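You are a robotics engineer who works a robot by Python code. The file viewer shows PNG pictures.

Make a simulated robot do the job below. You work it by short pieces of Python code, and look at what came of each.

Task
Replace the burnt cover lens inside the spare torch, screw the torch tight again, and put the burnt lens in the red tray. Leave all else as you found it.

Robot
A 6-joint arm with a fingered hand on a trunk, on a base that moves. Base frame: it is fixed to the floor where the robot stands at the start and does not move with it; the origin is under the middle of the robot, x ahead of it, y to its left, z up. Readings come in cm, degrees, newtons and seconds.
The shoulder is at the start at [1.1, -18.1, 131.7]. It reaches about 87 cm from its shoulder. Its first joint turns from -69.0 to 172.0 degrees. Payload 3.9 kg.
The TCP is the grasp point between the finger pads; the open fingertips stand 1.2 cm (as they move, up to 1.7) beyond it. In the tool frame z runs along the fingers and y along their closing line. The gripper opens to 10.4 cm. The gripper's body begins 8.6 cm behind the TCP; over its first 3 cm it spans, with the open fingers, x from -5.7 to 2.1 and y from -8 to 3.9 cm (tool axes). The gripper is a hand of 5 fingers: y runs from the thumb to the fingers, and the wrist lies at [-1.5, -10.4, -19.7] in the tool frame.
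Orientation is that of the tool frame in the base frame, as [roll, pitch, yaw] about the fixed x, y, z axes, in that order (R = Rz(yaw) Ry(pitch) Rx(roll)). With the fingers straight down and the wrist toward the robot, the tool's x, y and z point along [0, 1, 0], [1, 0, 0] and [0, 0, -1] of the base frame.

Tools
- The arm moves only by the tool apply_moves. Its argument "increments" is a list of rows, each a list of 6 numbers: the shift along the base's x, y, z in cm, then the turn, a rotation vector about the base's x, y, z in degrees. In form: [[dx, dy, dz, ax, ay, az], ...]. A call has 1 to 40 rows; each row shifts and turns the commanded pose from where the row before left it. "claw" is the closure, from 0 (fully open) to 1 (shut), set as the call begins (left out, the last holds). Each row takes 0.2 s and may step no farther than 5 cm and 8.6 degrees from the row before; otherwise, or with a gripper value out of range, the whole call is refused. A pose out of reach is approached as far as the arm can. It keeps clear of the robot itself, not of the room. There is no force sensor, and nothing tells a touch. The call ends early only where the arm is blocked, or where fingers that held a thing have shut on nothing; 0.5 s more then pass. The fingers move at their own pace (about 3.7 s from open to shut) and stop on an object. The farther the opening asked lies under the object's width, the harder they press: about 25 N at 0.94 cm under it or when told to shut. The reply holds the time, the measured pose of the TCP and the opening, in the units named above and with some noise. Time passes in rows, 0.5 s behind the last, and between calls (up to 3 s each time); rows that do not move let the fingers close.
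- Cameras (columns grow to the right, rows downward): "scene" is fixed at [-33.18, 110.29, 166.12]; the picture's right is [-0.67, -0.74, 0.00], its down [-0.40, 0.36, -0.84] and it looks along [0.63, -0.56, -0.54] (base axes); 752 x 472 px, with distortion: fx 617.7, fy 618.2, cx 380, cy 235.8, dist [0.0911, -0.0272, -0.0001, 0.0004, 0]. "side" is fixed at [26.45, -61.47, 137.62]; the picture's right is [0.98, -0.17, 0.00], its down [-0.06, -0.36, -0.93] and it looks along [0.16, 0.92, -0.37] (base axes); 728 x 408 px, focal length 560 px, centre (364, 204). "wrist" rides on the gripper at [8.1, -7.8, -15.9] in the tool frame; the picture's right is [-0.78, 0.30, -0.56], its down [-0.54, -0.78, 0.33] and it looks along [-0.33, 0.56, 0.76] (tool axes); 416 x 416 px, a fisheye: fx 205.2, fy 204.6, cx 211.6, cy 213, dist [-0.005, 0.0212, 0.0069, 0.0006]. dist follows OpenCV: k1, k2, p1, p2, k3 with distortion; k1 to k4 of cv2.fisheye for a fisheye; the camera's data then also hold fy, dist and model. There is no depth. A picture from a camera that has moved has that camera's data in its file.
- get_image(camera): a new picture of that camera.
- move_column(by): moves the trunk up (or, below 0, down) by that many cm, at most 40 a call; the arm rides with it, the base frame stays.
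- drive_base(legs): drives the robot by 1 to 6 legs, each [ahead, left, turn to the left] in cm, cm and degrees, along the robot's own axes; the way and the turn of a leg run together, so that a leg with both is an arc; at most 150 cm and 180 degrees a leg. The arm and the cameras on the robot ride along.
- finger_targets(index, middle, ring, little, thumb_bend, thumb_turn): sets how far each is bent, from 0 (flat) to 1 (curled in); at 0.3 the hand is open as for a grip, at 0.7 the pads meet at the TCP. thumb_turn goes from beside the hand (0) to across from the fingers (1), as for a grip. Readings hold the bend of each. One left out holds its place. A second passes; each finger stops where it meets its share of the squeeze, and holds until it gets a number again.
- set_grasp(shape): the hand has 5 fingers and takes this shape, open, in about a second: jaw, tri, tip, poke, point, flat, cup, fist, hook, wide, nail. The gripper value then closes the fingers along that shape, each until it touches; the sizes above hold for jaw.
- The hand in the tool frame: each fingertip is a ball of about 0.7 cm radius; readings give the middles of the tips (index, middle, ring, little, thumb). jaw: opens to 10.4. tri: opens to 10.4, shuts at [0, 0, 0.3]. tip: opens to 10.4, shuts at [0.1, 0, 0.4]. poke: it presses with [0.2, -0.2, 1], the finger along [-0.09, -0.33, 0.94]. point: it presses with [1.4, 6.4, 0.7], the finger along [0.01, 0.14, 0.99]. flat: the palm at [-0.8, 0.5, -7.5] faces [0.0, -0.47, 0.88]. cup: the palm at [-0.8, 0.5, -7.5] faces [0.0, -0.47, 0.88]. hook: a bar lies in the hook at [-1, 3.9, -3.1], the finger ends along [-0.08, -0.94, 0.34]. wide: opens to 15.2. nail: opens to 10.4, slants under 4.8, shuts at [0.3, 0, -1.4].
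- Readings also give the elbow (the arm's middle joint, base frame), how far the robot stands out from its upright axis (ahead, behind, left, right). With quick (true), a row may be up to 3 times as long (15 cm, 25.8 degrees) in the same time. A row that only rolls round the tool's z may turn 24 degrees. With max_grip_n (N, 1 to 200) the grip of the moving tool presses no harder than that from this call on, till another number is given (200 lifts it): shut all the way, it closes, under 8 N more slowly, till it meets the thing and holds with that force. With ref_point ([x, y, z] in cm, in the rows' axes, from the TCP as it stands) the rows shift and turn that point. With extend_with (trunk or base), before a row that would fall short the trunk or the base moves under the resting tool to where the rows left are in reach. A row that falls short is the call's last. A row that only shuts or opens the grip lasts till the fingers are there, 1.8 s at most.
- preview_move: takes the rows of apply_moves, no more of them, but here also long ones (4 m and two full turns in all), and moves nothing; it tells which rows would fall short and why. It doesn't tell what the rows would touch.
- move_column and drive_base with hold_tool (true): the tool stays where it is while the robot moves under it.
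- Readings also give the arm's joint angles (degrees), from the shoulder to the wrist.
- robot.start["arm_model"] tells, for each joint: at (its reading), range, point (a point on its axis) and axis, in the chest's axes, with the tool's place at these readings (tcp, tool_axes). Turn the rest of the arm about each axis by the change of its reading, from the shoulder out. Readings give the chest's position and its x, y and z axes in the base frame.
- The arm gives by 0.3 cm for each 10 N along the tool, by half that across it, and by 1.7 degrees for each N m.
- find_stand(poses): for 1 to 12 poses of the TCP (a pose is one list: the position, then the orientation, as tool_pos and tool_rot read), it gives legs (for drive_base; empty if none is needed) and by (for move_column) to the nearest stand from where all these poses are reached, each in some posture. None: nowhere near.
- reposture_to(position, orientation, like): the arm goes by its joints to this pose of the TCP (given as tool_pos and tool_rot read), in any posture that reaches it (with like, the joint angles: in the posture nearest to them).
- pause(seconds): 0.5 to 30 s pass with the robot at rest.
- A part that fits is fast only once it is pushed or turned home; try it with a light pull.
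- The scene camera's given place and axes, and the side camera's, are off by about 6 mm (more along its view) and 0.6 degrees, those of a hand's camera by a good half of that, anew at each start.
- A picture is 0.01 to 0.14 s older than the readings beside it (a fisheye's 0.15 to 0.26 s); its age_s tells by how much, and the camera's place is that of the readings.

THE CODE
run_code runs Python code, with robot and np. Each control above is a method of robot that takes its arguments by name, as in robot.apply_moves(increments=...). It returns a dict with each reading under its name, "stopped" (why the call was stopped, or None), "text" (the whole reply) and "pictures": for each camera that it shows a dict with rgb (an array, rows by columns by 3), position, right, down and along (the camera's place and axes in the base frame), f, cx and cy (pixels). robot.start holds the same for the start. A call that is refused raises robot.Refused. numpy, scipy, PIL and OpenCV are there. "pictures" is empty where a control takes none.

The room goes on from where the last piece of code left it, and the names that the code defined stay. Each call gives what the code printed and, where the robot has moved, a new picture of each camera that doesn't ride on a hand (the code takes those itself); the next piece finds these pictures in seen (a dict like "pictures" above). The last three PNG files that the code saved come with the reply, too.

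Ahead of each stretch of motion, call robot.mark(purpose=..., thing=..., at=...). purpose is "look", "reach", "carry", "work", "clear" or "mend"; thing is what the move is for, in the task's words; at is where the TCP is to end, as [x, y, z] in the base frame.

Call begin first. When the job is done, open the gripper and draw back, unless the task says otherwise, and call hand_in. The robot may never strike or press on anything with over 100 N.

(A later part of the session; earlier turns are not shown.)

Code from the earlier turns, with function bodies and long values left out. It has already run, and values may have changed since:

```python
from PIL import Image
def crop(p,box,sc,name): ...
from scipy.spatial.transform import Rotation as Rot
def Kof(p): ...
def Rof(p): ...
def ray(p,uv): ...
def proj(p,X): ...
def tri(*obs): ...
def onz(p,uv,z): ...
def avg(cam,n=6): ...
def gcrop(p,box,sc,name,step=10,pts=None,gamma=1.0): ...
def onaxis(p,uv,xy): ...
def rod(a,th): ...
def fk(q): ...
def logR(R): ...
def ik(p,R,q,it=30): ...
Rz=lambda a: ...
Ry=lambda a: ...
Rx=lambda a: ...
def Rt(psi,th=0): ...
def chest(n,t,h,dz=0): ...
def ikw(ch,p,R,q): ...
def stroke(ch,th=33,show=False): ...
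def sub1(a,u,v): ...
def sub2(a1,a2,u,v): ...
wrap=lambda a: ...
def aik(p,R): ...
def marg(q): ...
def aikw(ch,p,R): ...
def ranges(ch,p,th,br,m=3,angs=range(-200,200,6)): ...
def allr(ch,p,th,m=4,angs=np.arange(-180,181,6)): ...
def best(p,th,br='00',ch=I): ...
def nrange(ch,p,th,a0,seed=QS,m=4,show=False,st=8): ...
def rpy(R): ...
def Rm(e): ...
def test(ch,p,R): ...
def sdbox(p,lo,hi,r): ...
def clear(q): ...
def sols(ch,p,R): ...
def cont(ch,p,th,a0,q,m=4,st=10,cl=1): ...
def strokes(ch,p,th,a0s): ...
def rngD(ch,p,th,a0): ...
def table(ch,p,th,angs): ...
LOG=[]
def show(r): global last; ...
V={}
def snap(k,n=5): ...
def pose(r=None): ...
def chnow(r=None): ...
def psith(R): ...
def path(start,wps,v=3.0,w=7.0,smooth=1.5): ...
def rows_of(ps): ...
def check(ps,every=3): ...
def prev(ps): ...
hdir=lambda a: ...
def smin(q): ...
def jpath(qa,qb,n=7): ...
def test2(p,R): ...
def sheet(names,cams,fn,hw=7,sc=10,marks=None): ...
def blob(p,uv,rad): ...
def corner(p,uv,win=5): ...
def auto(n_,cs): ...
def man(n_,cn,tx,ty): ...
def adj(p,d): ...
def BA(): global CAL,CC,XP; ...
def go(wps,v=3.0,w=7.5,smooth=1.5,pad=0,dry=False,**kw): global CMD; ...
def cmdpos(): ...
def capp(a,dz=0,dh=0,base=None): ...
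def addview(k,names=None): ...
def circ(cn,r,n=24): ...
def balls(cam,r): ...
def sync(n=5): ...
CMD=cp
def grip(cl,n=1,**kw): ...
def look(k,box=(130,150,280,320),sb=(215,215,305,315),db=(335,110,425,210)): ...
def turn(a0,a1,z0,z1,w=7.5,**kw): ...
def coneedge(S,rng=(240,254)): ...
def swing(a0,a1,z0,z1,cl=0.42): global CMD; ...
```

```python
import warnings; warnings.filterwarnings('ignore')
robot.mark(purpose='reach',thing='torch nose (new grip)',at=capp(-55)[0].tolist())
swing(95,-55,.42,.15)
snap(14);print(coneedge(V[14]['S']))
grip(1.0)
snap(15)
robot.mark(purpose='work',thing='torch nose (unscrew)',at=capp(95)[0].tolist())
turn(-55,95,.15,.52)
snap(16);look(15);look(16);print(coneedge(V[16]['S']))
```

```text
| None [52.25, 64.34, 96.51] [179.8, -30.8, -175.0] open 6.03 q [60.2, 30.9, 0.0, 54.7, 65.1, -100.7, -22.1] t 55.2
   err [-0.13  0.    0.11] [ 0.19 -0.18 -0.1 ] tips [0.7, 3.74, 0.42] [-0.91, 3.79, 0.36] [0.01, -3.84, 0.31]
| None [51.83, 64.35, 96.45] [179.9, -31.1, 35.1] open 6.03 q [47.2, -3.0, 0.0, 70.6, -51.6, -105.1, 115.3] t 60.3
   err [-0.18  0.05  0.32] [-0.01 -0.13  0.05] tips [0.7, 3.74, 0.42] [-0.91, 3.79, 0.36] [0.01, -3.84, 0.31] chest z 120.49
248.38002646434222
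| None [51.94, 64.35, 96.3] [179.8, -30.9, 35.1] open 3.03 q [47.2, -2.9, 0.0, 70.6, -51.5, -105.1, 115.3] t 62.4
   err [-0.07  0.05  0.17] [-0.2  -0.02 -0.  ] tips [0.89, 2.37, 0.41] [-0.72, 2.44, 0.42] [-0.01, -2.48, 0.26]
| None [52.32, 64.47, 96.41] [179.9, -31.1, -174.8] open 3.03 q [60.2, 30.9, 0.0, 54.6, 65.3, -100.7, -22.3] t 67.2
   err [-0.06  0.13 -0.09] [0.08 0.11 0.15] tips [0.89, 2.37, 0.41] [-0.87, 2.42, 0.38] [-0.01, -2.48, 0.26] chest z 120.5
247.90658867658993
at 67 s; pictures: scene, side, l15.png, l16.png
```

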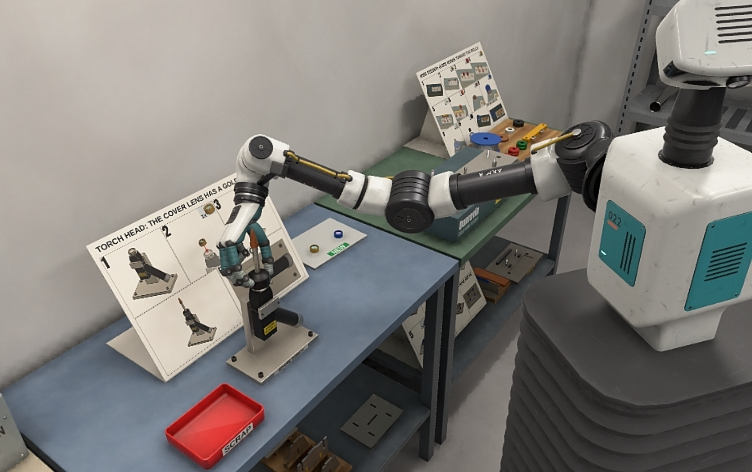

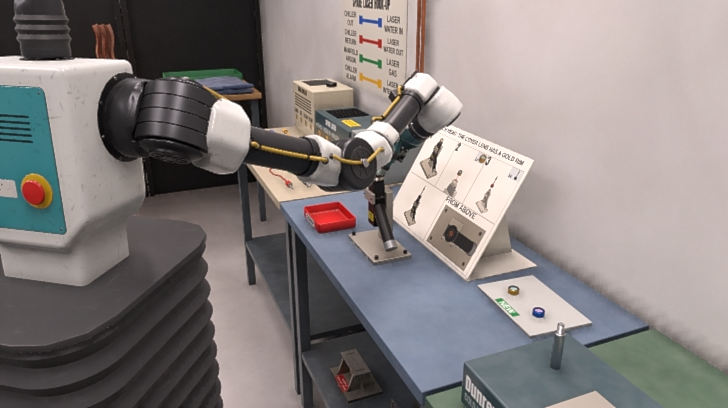

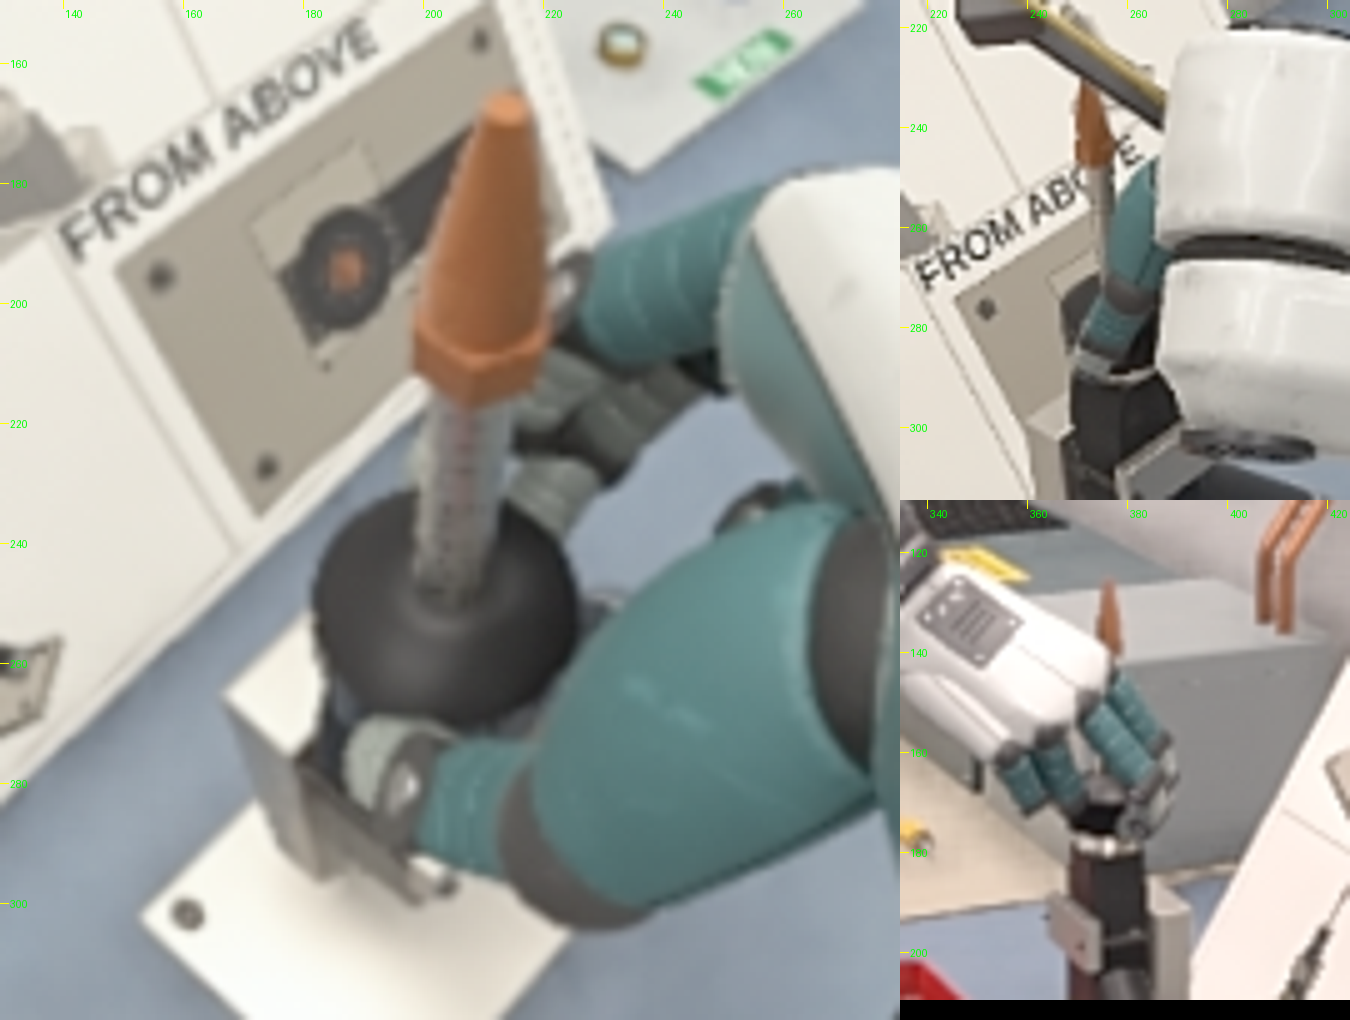

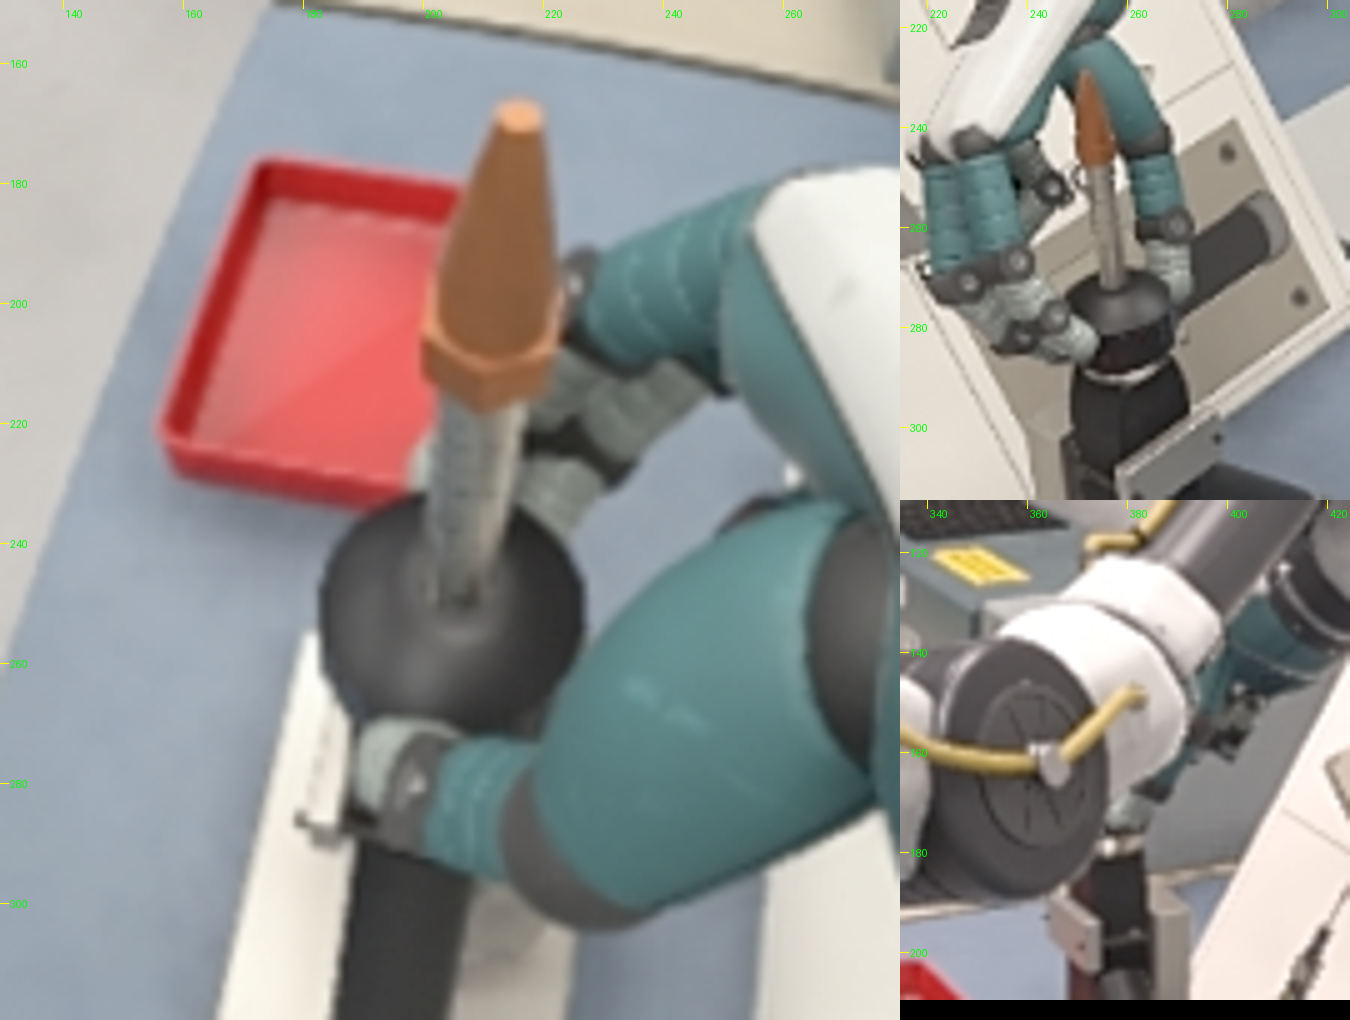

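```python
cp=sync(); print(cp[0],np.round(psith(cp[1]),2),CMD[0])
robot.mark(purpose='work',thing='torch nose (light pull)',at=capp(95,.9)[0].tolist())
go([capp(95,.85)],v=.3,smooth=1)
snap(17);look(17);print(coneedge(V[17]['S']))
```

```text
[52.25 64.35 96.74] [94.92 31.01  0.19] [52.38 64.34 96.5 ]
| None [52.32, 64.38, 96.38] [179.9, -31.0, -174.7] open 3.04 q [60.0, 30.9, 0.0, 55.4, 65.3, -100.9, -21.9] t 67.8
   err [-0.06  0.04 -0.45] [0.09 0.01 0.25] tips [0.89, 2.37, 0.41] [-0.87, 2.42, 0.38] [-0.07, -2.5, 0.32] chest z 120.5
247.9372933237576
at 68 s; pictures: scene, side, l17.png
```

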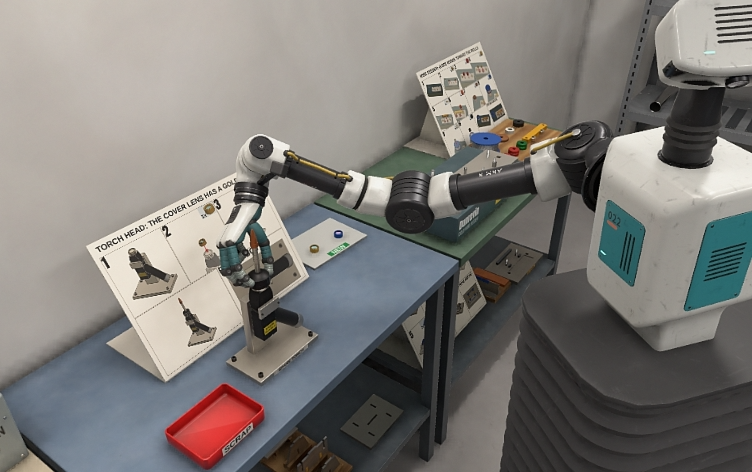

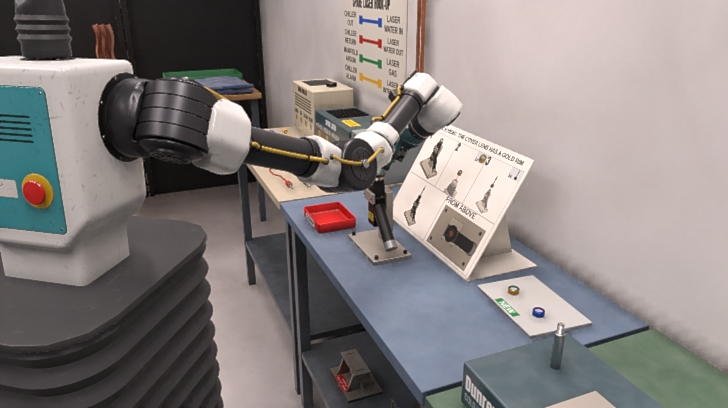

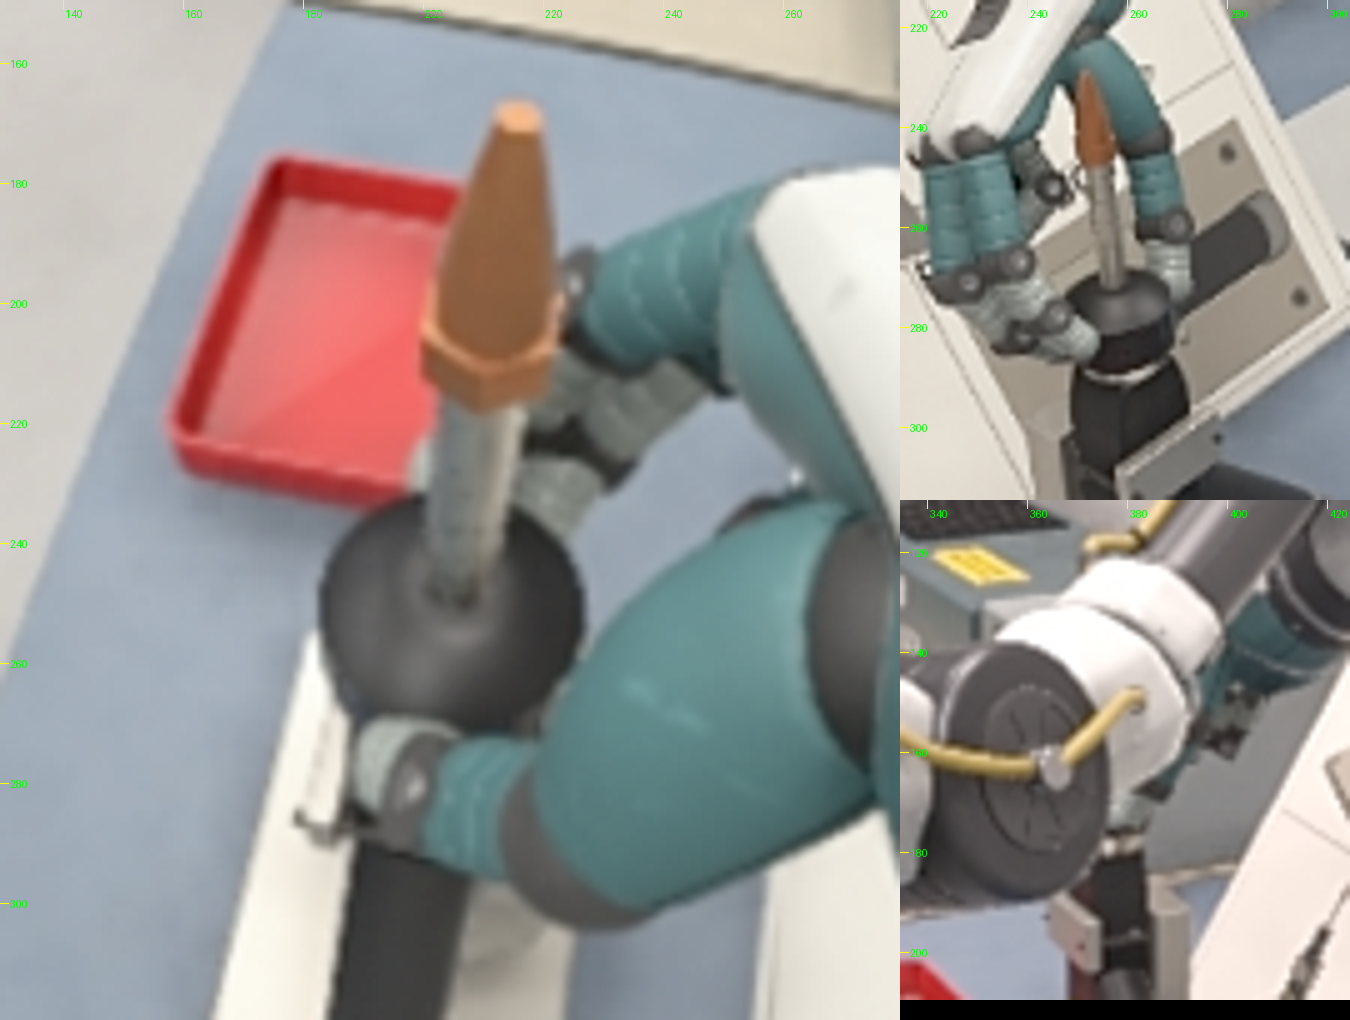

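```python
def resync():
    global CMD
    cp=sync(); print('   sync',cp[0]-CMD[0],np.degrees(logR(cp[1]@CMD[1].T))); CMD=cp
resync()
robot.mark(purpose='reach',thing='torch nose (new grip)',at=capp(-55)[0].tolist())
go([capp(95,.4)],v=.6,smooth=1,claw=.42,pad=3)
resync()
turn(95,-55,.4,.17,w=8.4)
snap(18);print(coneedge(V[18]['S']))
grip(1.0)
snap(19); resync()
robot.mark(purpose='work',thing='torch nose (unscrew)',at=capp(95)[0].tolist())
turn(-55,95,.17,.6)
snap(20);look(19);look(20);print(coneedge(V[20]['S']))
```

```text
sync [-0.12  0.02  0.25] [ 0.23 -0.06  0.02]
| None [52.23, 64.38, 96.35] [179.7, -31.0, -174.8] open 6.01 q [60.4, 30.9, 0.0, 53.9, 65.1, -100.5, -22.7] t 70.1
   err [-0.15  0.04 -0.03] [0.26 0.02 0.05] tips [0.94, 3.7, 0.4] [-0.85, 3.75, 0.46] [0.05, -3.76, 0.32] chest z 120.44
   sync [0.04 0.01 0.  ] [ 0.32 -0.48  0.17]
| None [52.07, 64.35, 96.13] [-179.7, -31.6, 34.7] open 6.0 q [46.9, -2.8, 0.0, 70.9, -51.3, -104.6, 116.1] t 75.2
   err [ 0.06  0.05 -0.02] [ 0.55 -0.35 -0.14] tips [0.94, 3.7, 0.4] [-0.85, 3.75, 0.46] [0.05, -3.76, 0.32] chest z 120.5
247.81183753706787
| None [52.09, 64.35, 96.12] [-179.5, -31.6, 34.6] open 3.18 q [46.8, -2.9, 0.0, 71.2, -51.3, -104.7, 116.0] t 77.7
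   err [ 0.08  0.05 -0.03] [ 0.69 -0.25 -0.14] tips [0.79, 2.28, 0.41] [-0.79, 2.41, 0.37] [0.1, -2.48, 0.29]
   sync [-0.1  -0.03  0.01] [-0.05  0.01  0.37]
| None [52.35, 64.37, 96.34] [-179.2, -31.7, -176.2] open 2.95 q [60.8, 30.7, 0.0, 53.3, 64.6, -100.7, -21.7] t 82.4
   err [-0.03  0.03 -0.24] [-0.73  0.65 -0.78] tips [1.02, 2.29, 0.4] [-0.79, 2.41, 0.37] [0.1, -2.48, 0.29] chest z 120.48
247.7451232854506
at 82 s; pictures: scene, side, l19.png, l20.png
```

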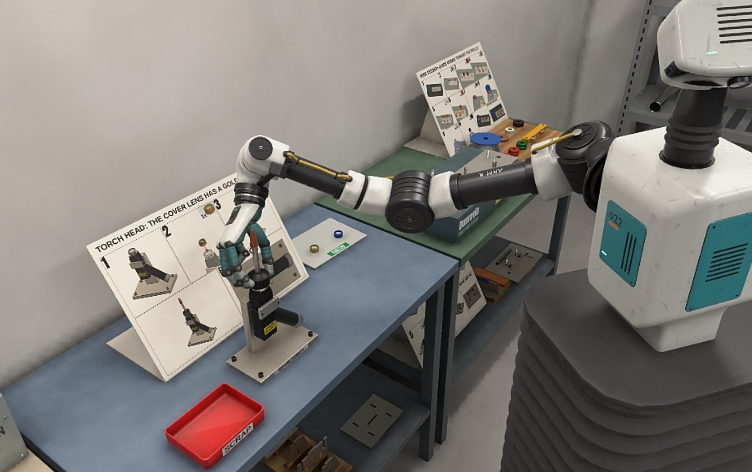

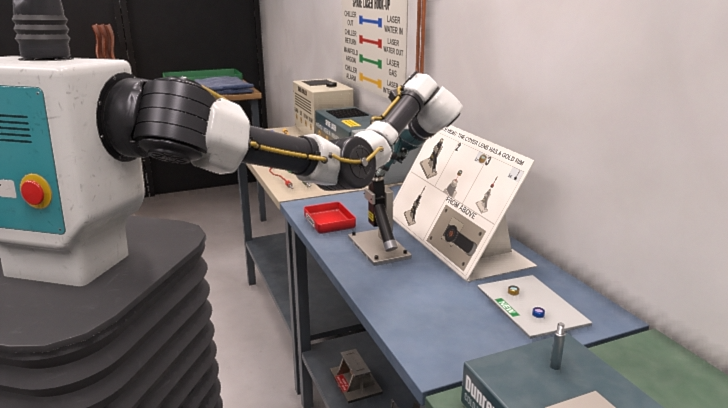

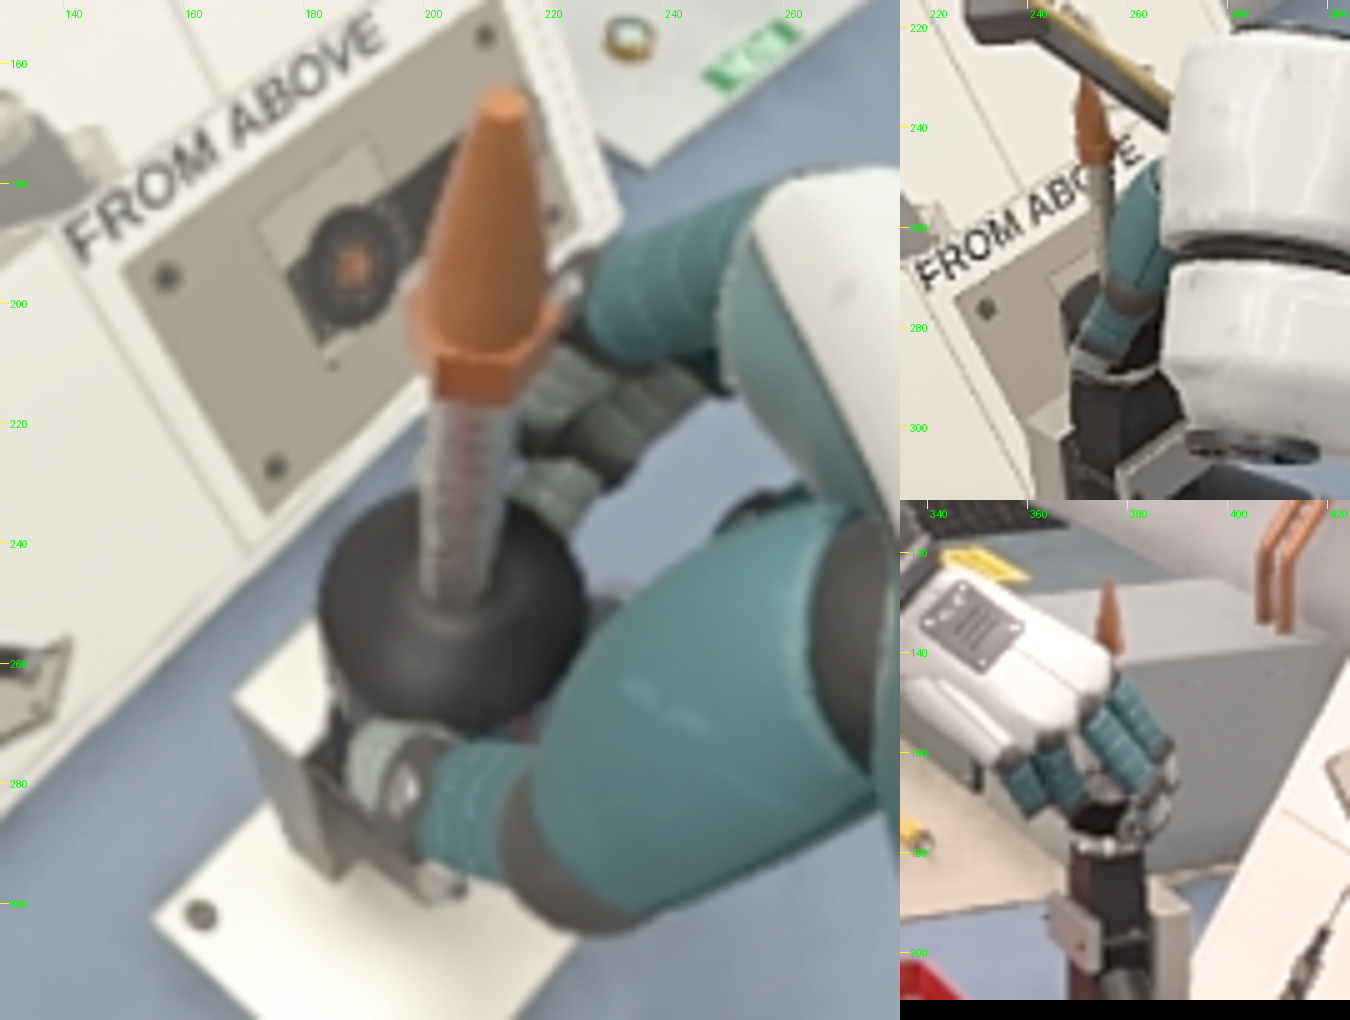

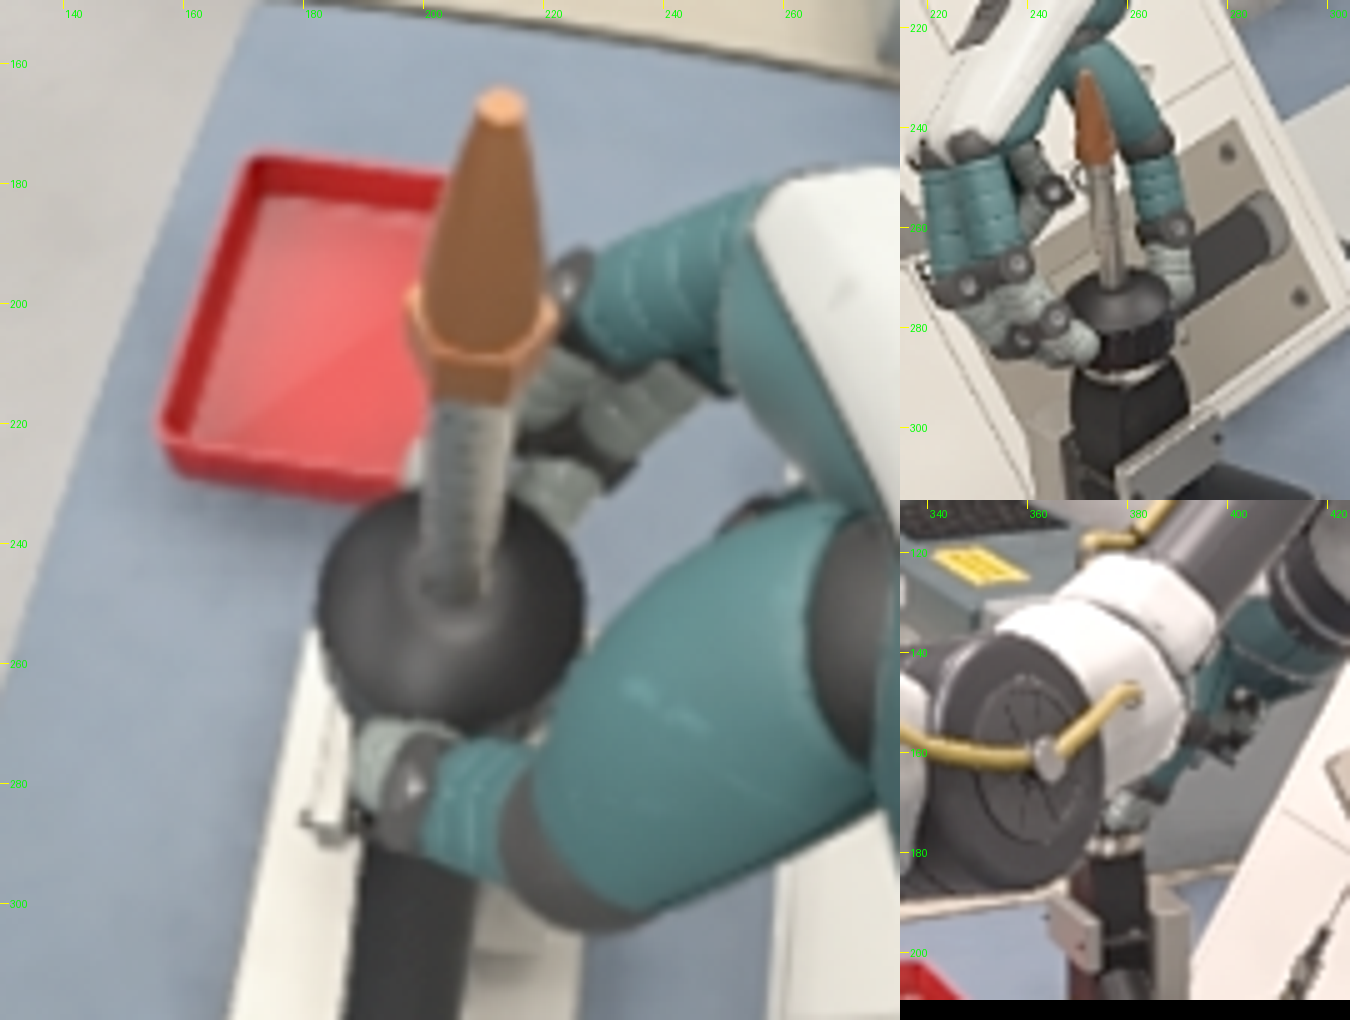

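```python
def rebase(n=1):
    global CMD
    ps=[pose(r) for r in LOG[-n:]]; CMD=(np.mean([p[0] for p in ps],0),Rot.from_matrix([p[1] for p in ps]).mean().as_matrix())
def possync():
    global CMD
    f=np.array(last['fingertips']); A=[]
    for k in range(3):
        d=np.ones(3)*(k-1)*.033; A.append(np.array(robot.preview_move(increments=[list(d)+[0,0,0]])['fingertips at the last pose, as now bent (base frame)'])-d)
    p=np.mean(A,(0,1))-CMD[1]@f.mean(0); print('   possync',p-CMD[0]); return p
robot.mark(purpose='reach',thing='torch nose (new grip)',at=capp(-55)[0].tolist())
go([capp(95,.4)],v=.6,smooth=1,claw=.42,pad=3)
possync(); CMD=(CMD[0],pose()[1])
turn(95,-55,.4,.24,w=8.4)
snap(21);print(coneedge(V[21]['S']))
grip(1.0)
snap(22); possync()
robot.mark(purpose='work',thing='torch nose (unscrew)',at=capp(95)[0].tolist())
turn(-55,95,.24,.68)
snap(23);look(22);look(23);print(coneedge(V[23]['S']))
```

```text
| None [52.46, 64.32, 96.31] [-179.5, -31.6, -175.9] open 5.99 q [61.1, 30.7, 0.0, 52.9, 64.4, -100.7, -22.0] t 83.9
   err [ 0.08 -0.02 -0.07] [-0.47  0.56 -0.64] tips [0.88, 3.73, 0.38] [-0.89, 3.79, 0.37] [-0.05, -3.93, 0.33] chest z 120.54
   possync [0.04 0.02 0.04]
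| None [52.06, 64.35, 96.15] [-180.0, -31.1, 35.4] open 5.99 q [47.1, -2.8, 0.0, 70.8, -51.2, -104.7, 115.2] t 89.1
   err [ 0.05  0.05 -0.07] [ 0.06 -0.08  0.4 ] tips [0.88, 3.73, 0.38] [-0.89, 3.79, 0.37] [-0.05, -3.93, 0.33] chest z 120.45
247.94834557424824
| None [52.1, 64.4, 96.14] [179.9, -31.0, 35.5] open 3.22 q [47.1, -2.8, 0.0, 70.7, -51.2, -104.7, 115.2] t 91.0
   err [ 0.09  0.1  -0.08] [-0.07 -0.05  0.45] tips [0.92, 2.32, 0.38] [-0.94, 2.41, 0.39] [0.0, -2.48, 0.23]
   possync [0.03 0.05 0.01]
| None [52.31, 64.36, 96.36] [179.8, -31.0, -174.7] open 3.06 q [60.4, 30.9, 0.0, 53.9, 65.1, -100.6, -22.8] t 96.1
   err [-0.07  0.02 -0.3 ] [0.17 0.02 0.2 ] tips [0.82, 2.39, 0.43] [-0.78, 2.52, 0.38] [0.0, -2.48, 0.23] chest z 120.47
247.69044215417918
at 96 s; pictures: scene, side, l22.png, l23.png
```

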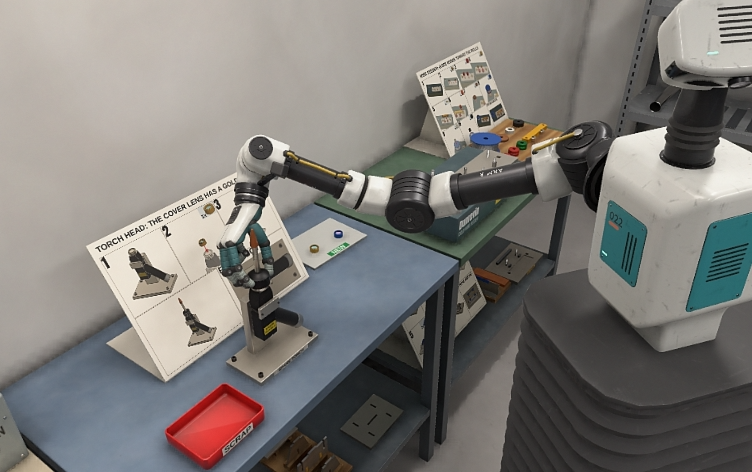

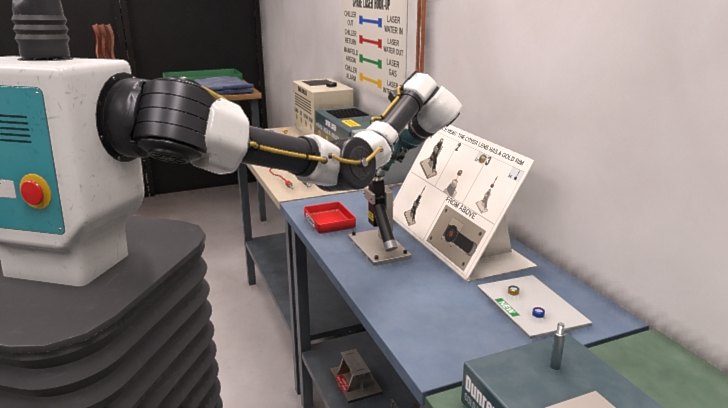

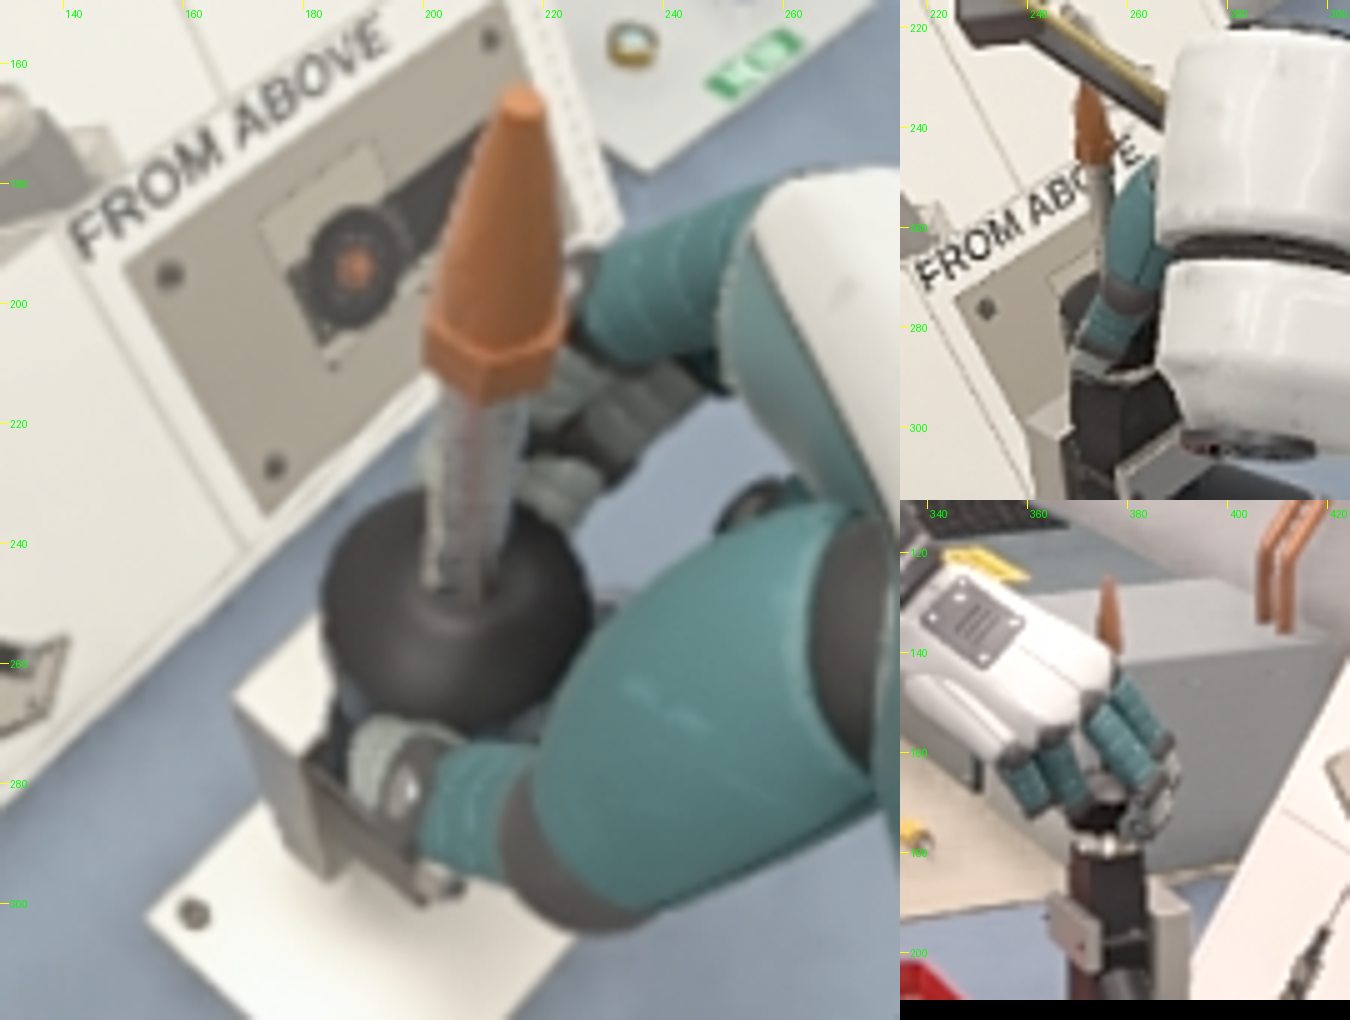

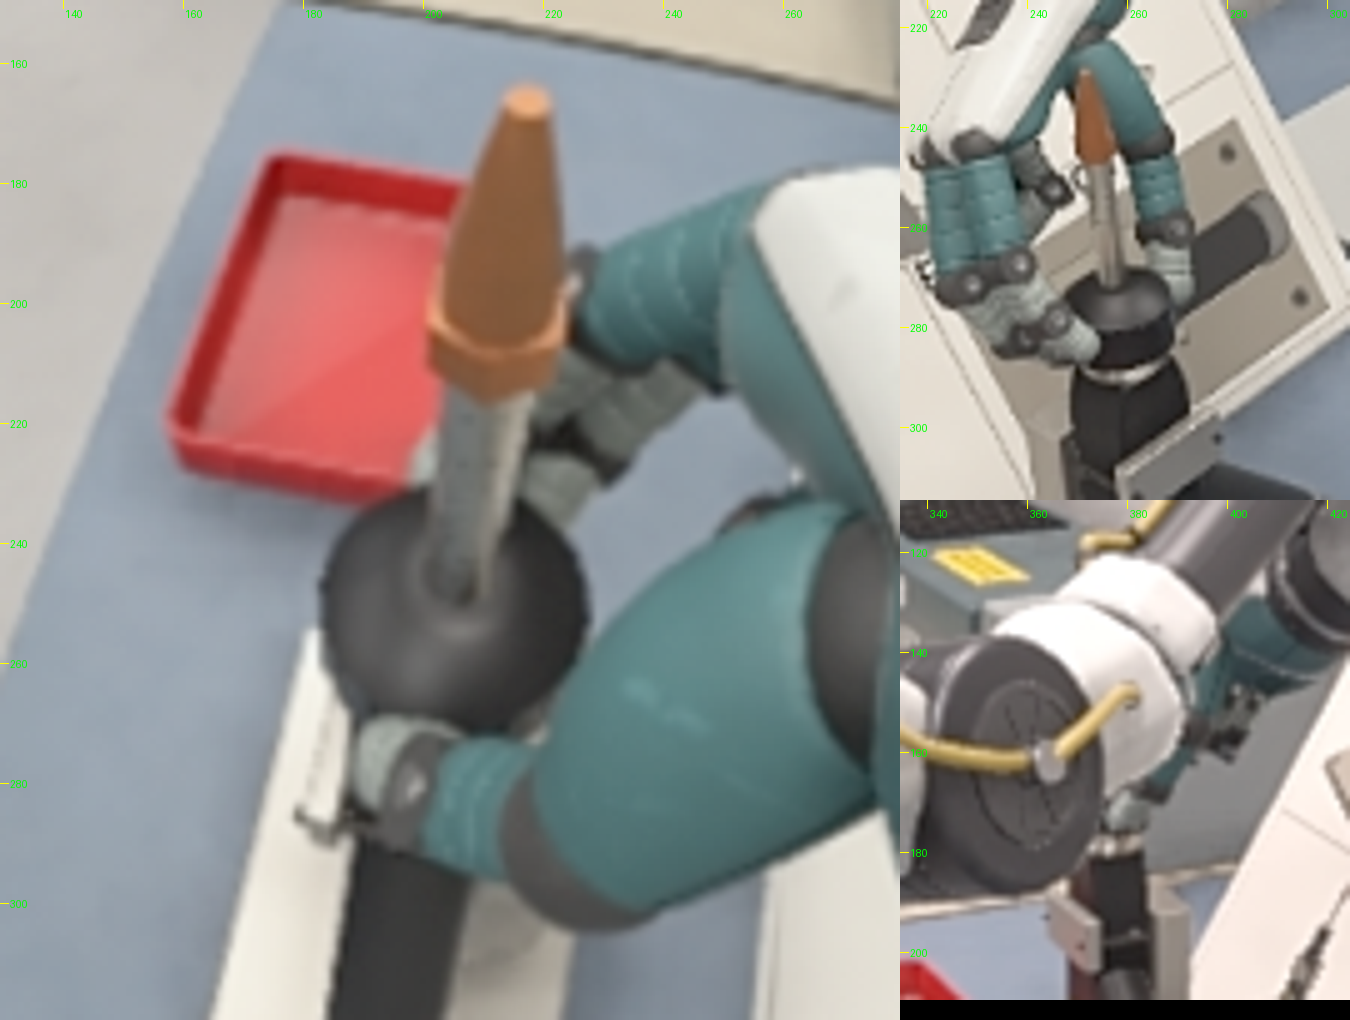

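```python
from scipy.ndimage import shift as ndshift, gaussian_filter
def reg(a,b,box):
    x0,y0,x1,y1=box; A=a['rgb'].astype(float); B=b['rgb'].astype(float)[y0:y1,x0:x1]
    A=A[y0-8:y1+8,x0-8:x1+8]; ds=np.arange(-4,1,.05)
    e=[np.std(ndshift(A,(d,d*.13*(a['f']>600),0),order=3)[8:-8,8:-8]-B) for d in ds]; return round(ds[np.argmin(e)],2)
print('side tip',[reg(V[7]['D'],V[k]['D'],(373,122,380,137)) for k in(7,11,14,18,21)])
print('scene cap top',[reg(V[10]['S'],V[k]['S'],(252,266,263,283)) for k in(10,13,16,20,23)])
print('scene cone',[reg(V[10]['S'],V[k]['S'],(252,243,257,253)) for k in(10,13,16,20,23)])
im=Image.new('RGB',(6*250,1000))
for j,k in enumerate((5,10,13,16,20,23)): im.paste(gcrop(V[k]['S'],(246,222,271,297),10,None,step=5,gamma=.7),(250*j,0))
for j,k in enumerate((7,11,14,18,21,23)): im.paste(gcrop(V[k]['D'],(364,165,389,190),10,None,step=5,gamma=.7),(250*j,750))
im.save('a.png')
```

```text
side tip [np.float64(-0.0), np.float64(-0.05), np.float64(-0.1), np.float64(-0.15), np.float64(-0.2)]
scene cap top [np.float64(-0.0), np.float64(-0.2), np.float64(-0.55), np.float64(-0.7), np.float64(-0.9)]
scene cone [np.float64(-0.0), np.float64(0.05), np.float64(-0.2), np.float64(-0.35), np.float64(-0.4)]
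at 96 s; pictures: a.png
```

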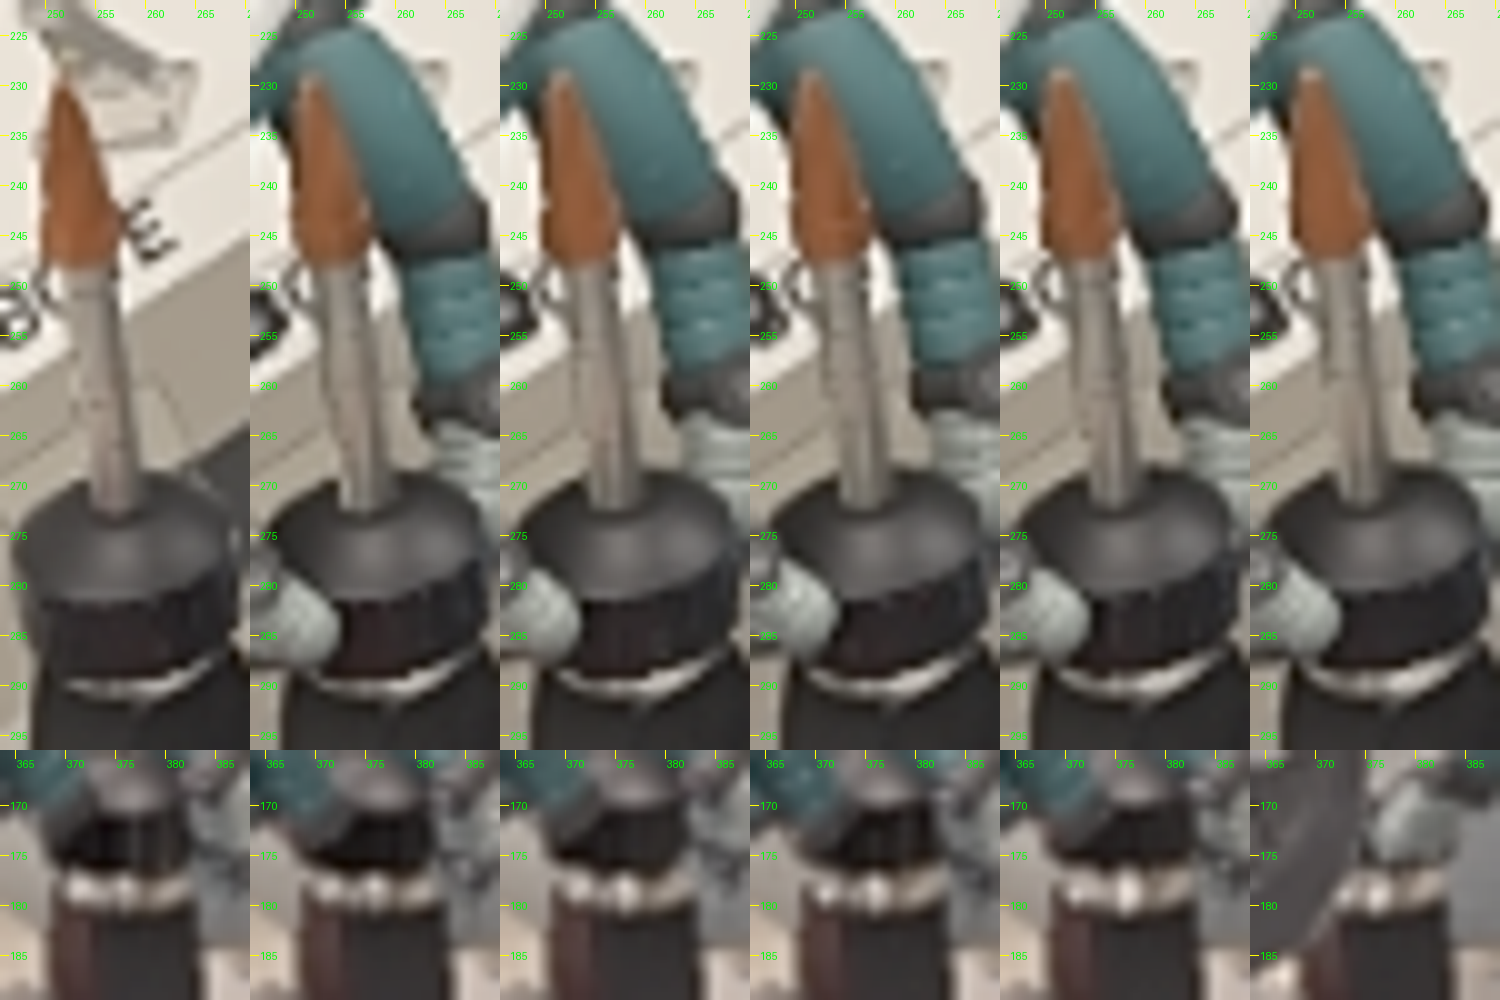

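```python
K=24
def unscrew(z):
    global K,CMD
    robot.mark(purpose='reach',thing='torch nose (new grip)',at=capp(-55)[0].tolist())
    go([capp(95,z+.12)],v=.6,smooth=1,claw=.42,pad=3)
    turn(95,-55,z+.12,z,w=8.4)
    snap(K)
    grip(1.0)
    snap(K+1)
    robot.mark(purpose='work',thing='torch nose (unscrew)',at=capp(95)[0].tolist())
    turn(-55,95,z,z+.5)
    snap(K+2);look(K+2);print(coneedge(V[K+2]['S']),reg(V[10]['S'],V[K+2]['S'],(252,266,263,283)));K+=3
unscrew(.28)
```

```text
| None [52.45, 64.35, 96.24] [179.7, -31.2, -174.7] open 6.09 q [60.7, 30.8, 0.0, 53.3, 64.9, -100.6, -22.9] t 97.9
   err [ 0.07  0.01 -0.14] [0.24 0.22 0.15] tips [0.84, 3.76, 0.33] [-0.78, 3.67, 0.43] [-0.02, -3.84, 0.25] chest z 120.64
| None [52.16, 64.23, 96.27] [180.0, -30.8, 35.0] open 6.09 q [47.4, -2.6, 0.0, 70.2, -51.0, -105.0, 115.4] t 102.9
   err [ 0.15 -0.07  0.01] [-0.11  0.16  0.  ] tips [0.84, 3.76, 0.33] [-0.78, 3.67, 0.43] [-0.02, -3.84, 0.25] chest z 120.64
| None [52.11, 64.41, 96.24] [-180.0, -30.8, 35.0] open 2.97 q [47.5, -2.6, 0.0, 70.1, -51.0, -104.9, 115.4] t 104.8
   err [ 0.1   0.11 -0.02] [-0.11  0.16  0.  ] tips [0.89, 2.18, 0.4] [-0.9, 2.35, 0.4] [0.04, -2.53, 0.26]
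| None [52.27, 64.43, 96.28] [179.9, -31.2, -175.0] open 2.87 q [60.5, 30.7, 0.0, 53.6, 65.0, -100.6, -22.7] t 109.6
   err [-0.11  0.09 -0.48] [ 0.07  0.21 -0.05] tips [0.89, 2.18, 0.4] [-0.81, 2.43, 0.33] [0.04, -2.53, 0.26] chest z 120.5
247.2606126844912 -1.15
at 110 s; pictures: scene, side, l26.png
```

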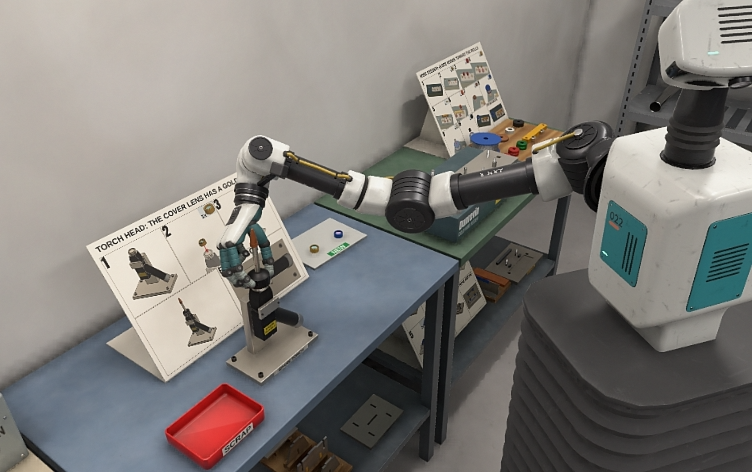

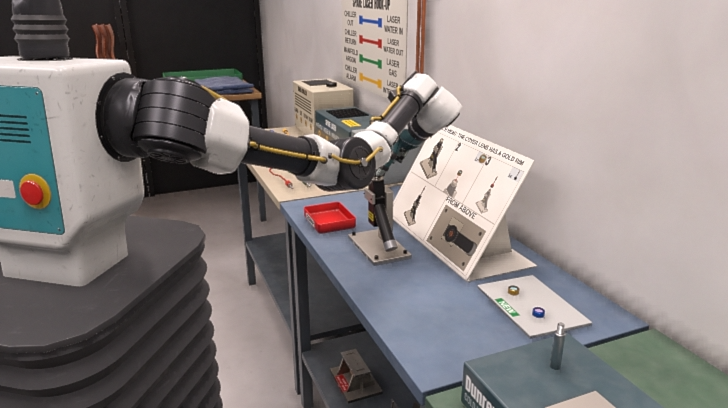

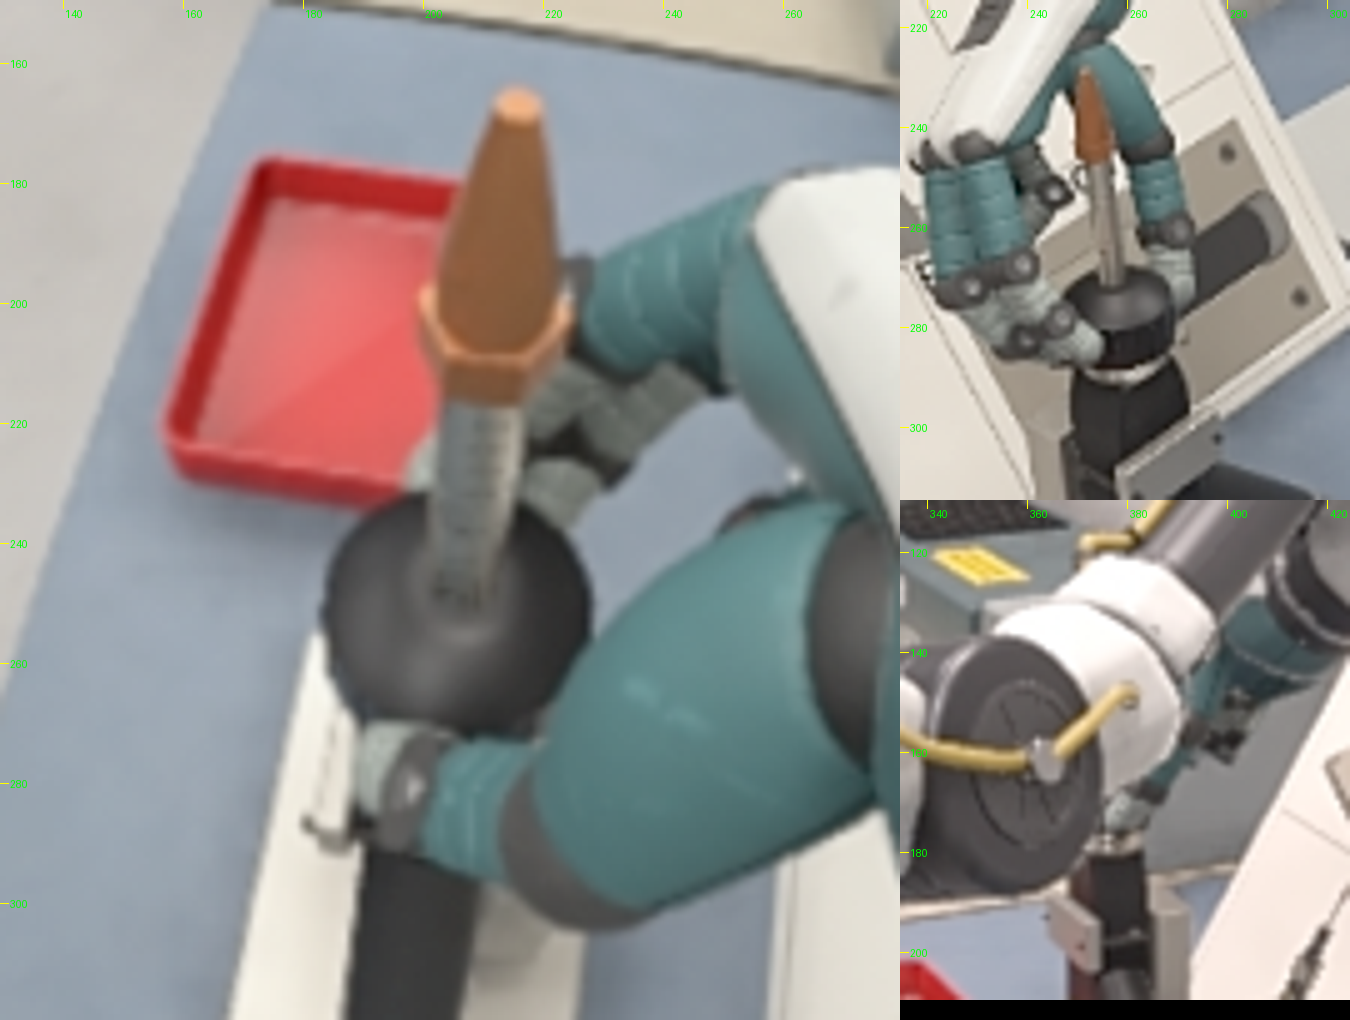

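```python
unscrew(.31)
```

```text
| None [52.36, 64.23, 96.3] [179.7, -31.0, -174.7] open 6.06 q [60.5, 30.9, 0.0, 53.6, 65.1, -100.5, -22.9] t 111.7
   err [-0.02 -0.11 -0.11] [0.26 0.02 0.15] tips [0.92, 3.69, 0.44] [-0.93, 3.69, 0.44] [0.05, -3.81, 0.33] chest z 120.47
| None [51.8, 64.21, 96.14] [-180.0, -31.1, 34.9] open 6.04 q [46.8, -2.9, 0.0, 71.0, -51.4, -105.0, 115.6] t 116.2
   err [-0.21 -0.09 -0.15] [ 0.06 -0.08 -0.1 ] tips [0.92, 3.69, 0.44] [-0.93, 3.69, 0.44] [0.05, -3.81, 0.33] chest z 120.42
| None [51.81, 64.26, 96.12] [179.8, -30.9, 35.1] open 3.26 q [47.1, -2.9, 0.0, 70.3, -51.5, -104.9, 115.6] t 118.6
   err [-0.2  -0.04 -0.17] [-0.2  -0.02 -0.  ] tips [0.86, 2.48, 0.31] [-0.87, 2.42, 0.38] [0.01, -2.51, 0.3]
| None [52.46, 64.55, 96.18] [179.8, -31.0, -174.5] open 3.03 q [60.7, 30.7, 0.0, 53.6, 64.8, -100.6, -23.1] t 123.5
   err [ 0.08  0.21 -0.61] [0.17 0.02 0.4 ] tips [0.86, 2.48, 0.31] [-0.91, 2.28, 0.39] [0.1, -2.5, 0.3] chest z 120.47
247.21561909000692 -0.85
at 124 s; pictures: scene, side, l29.png
```

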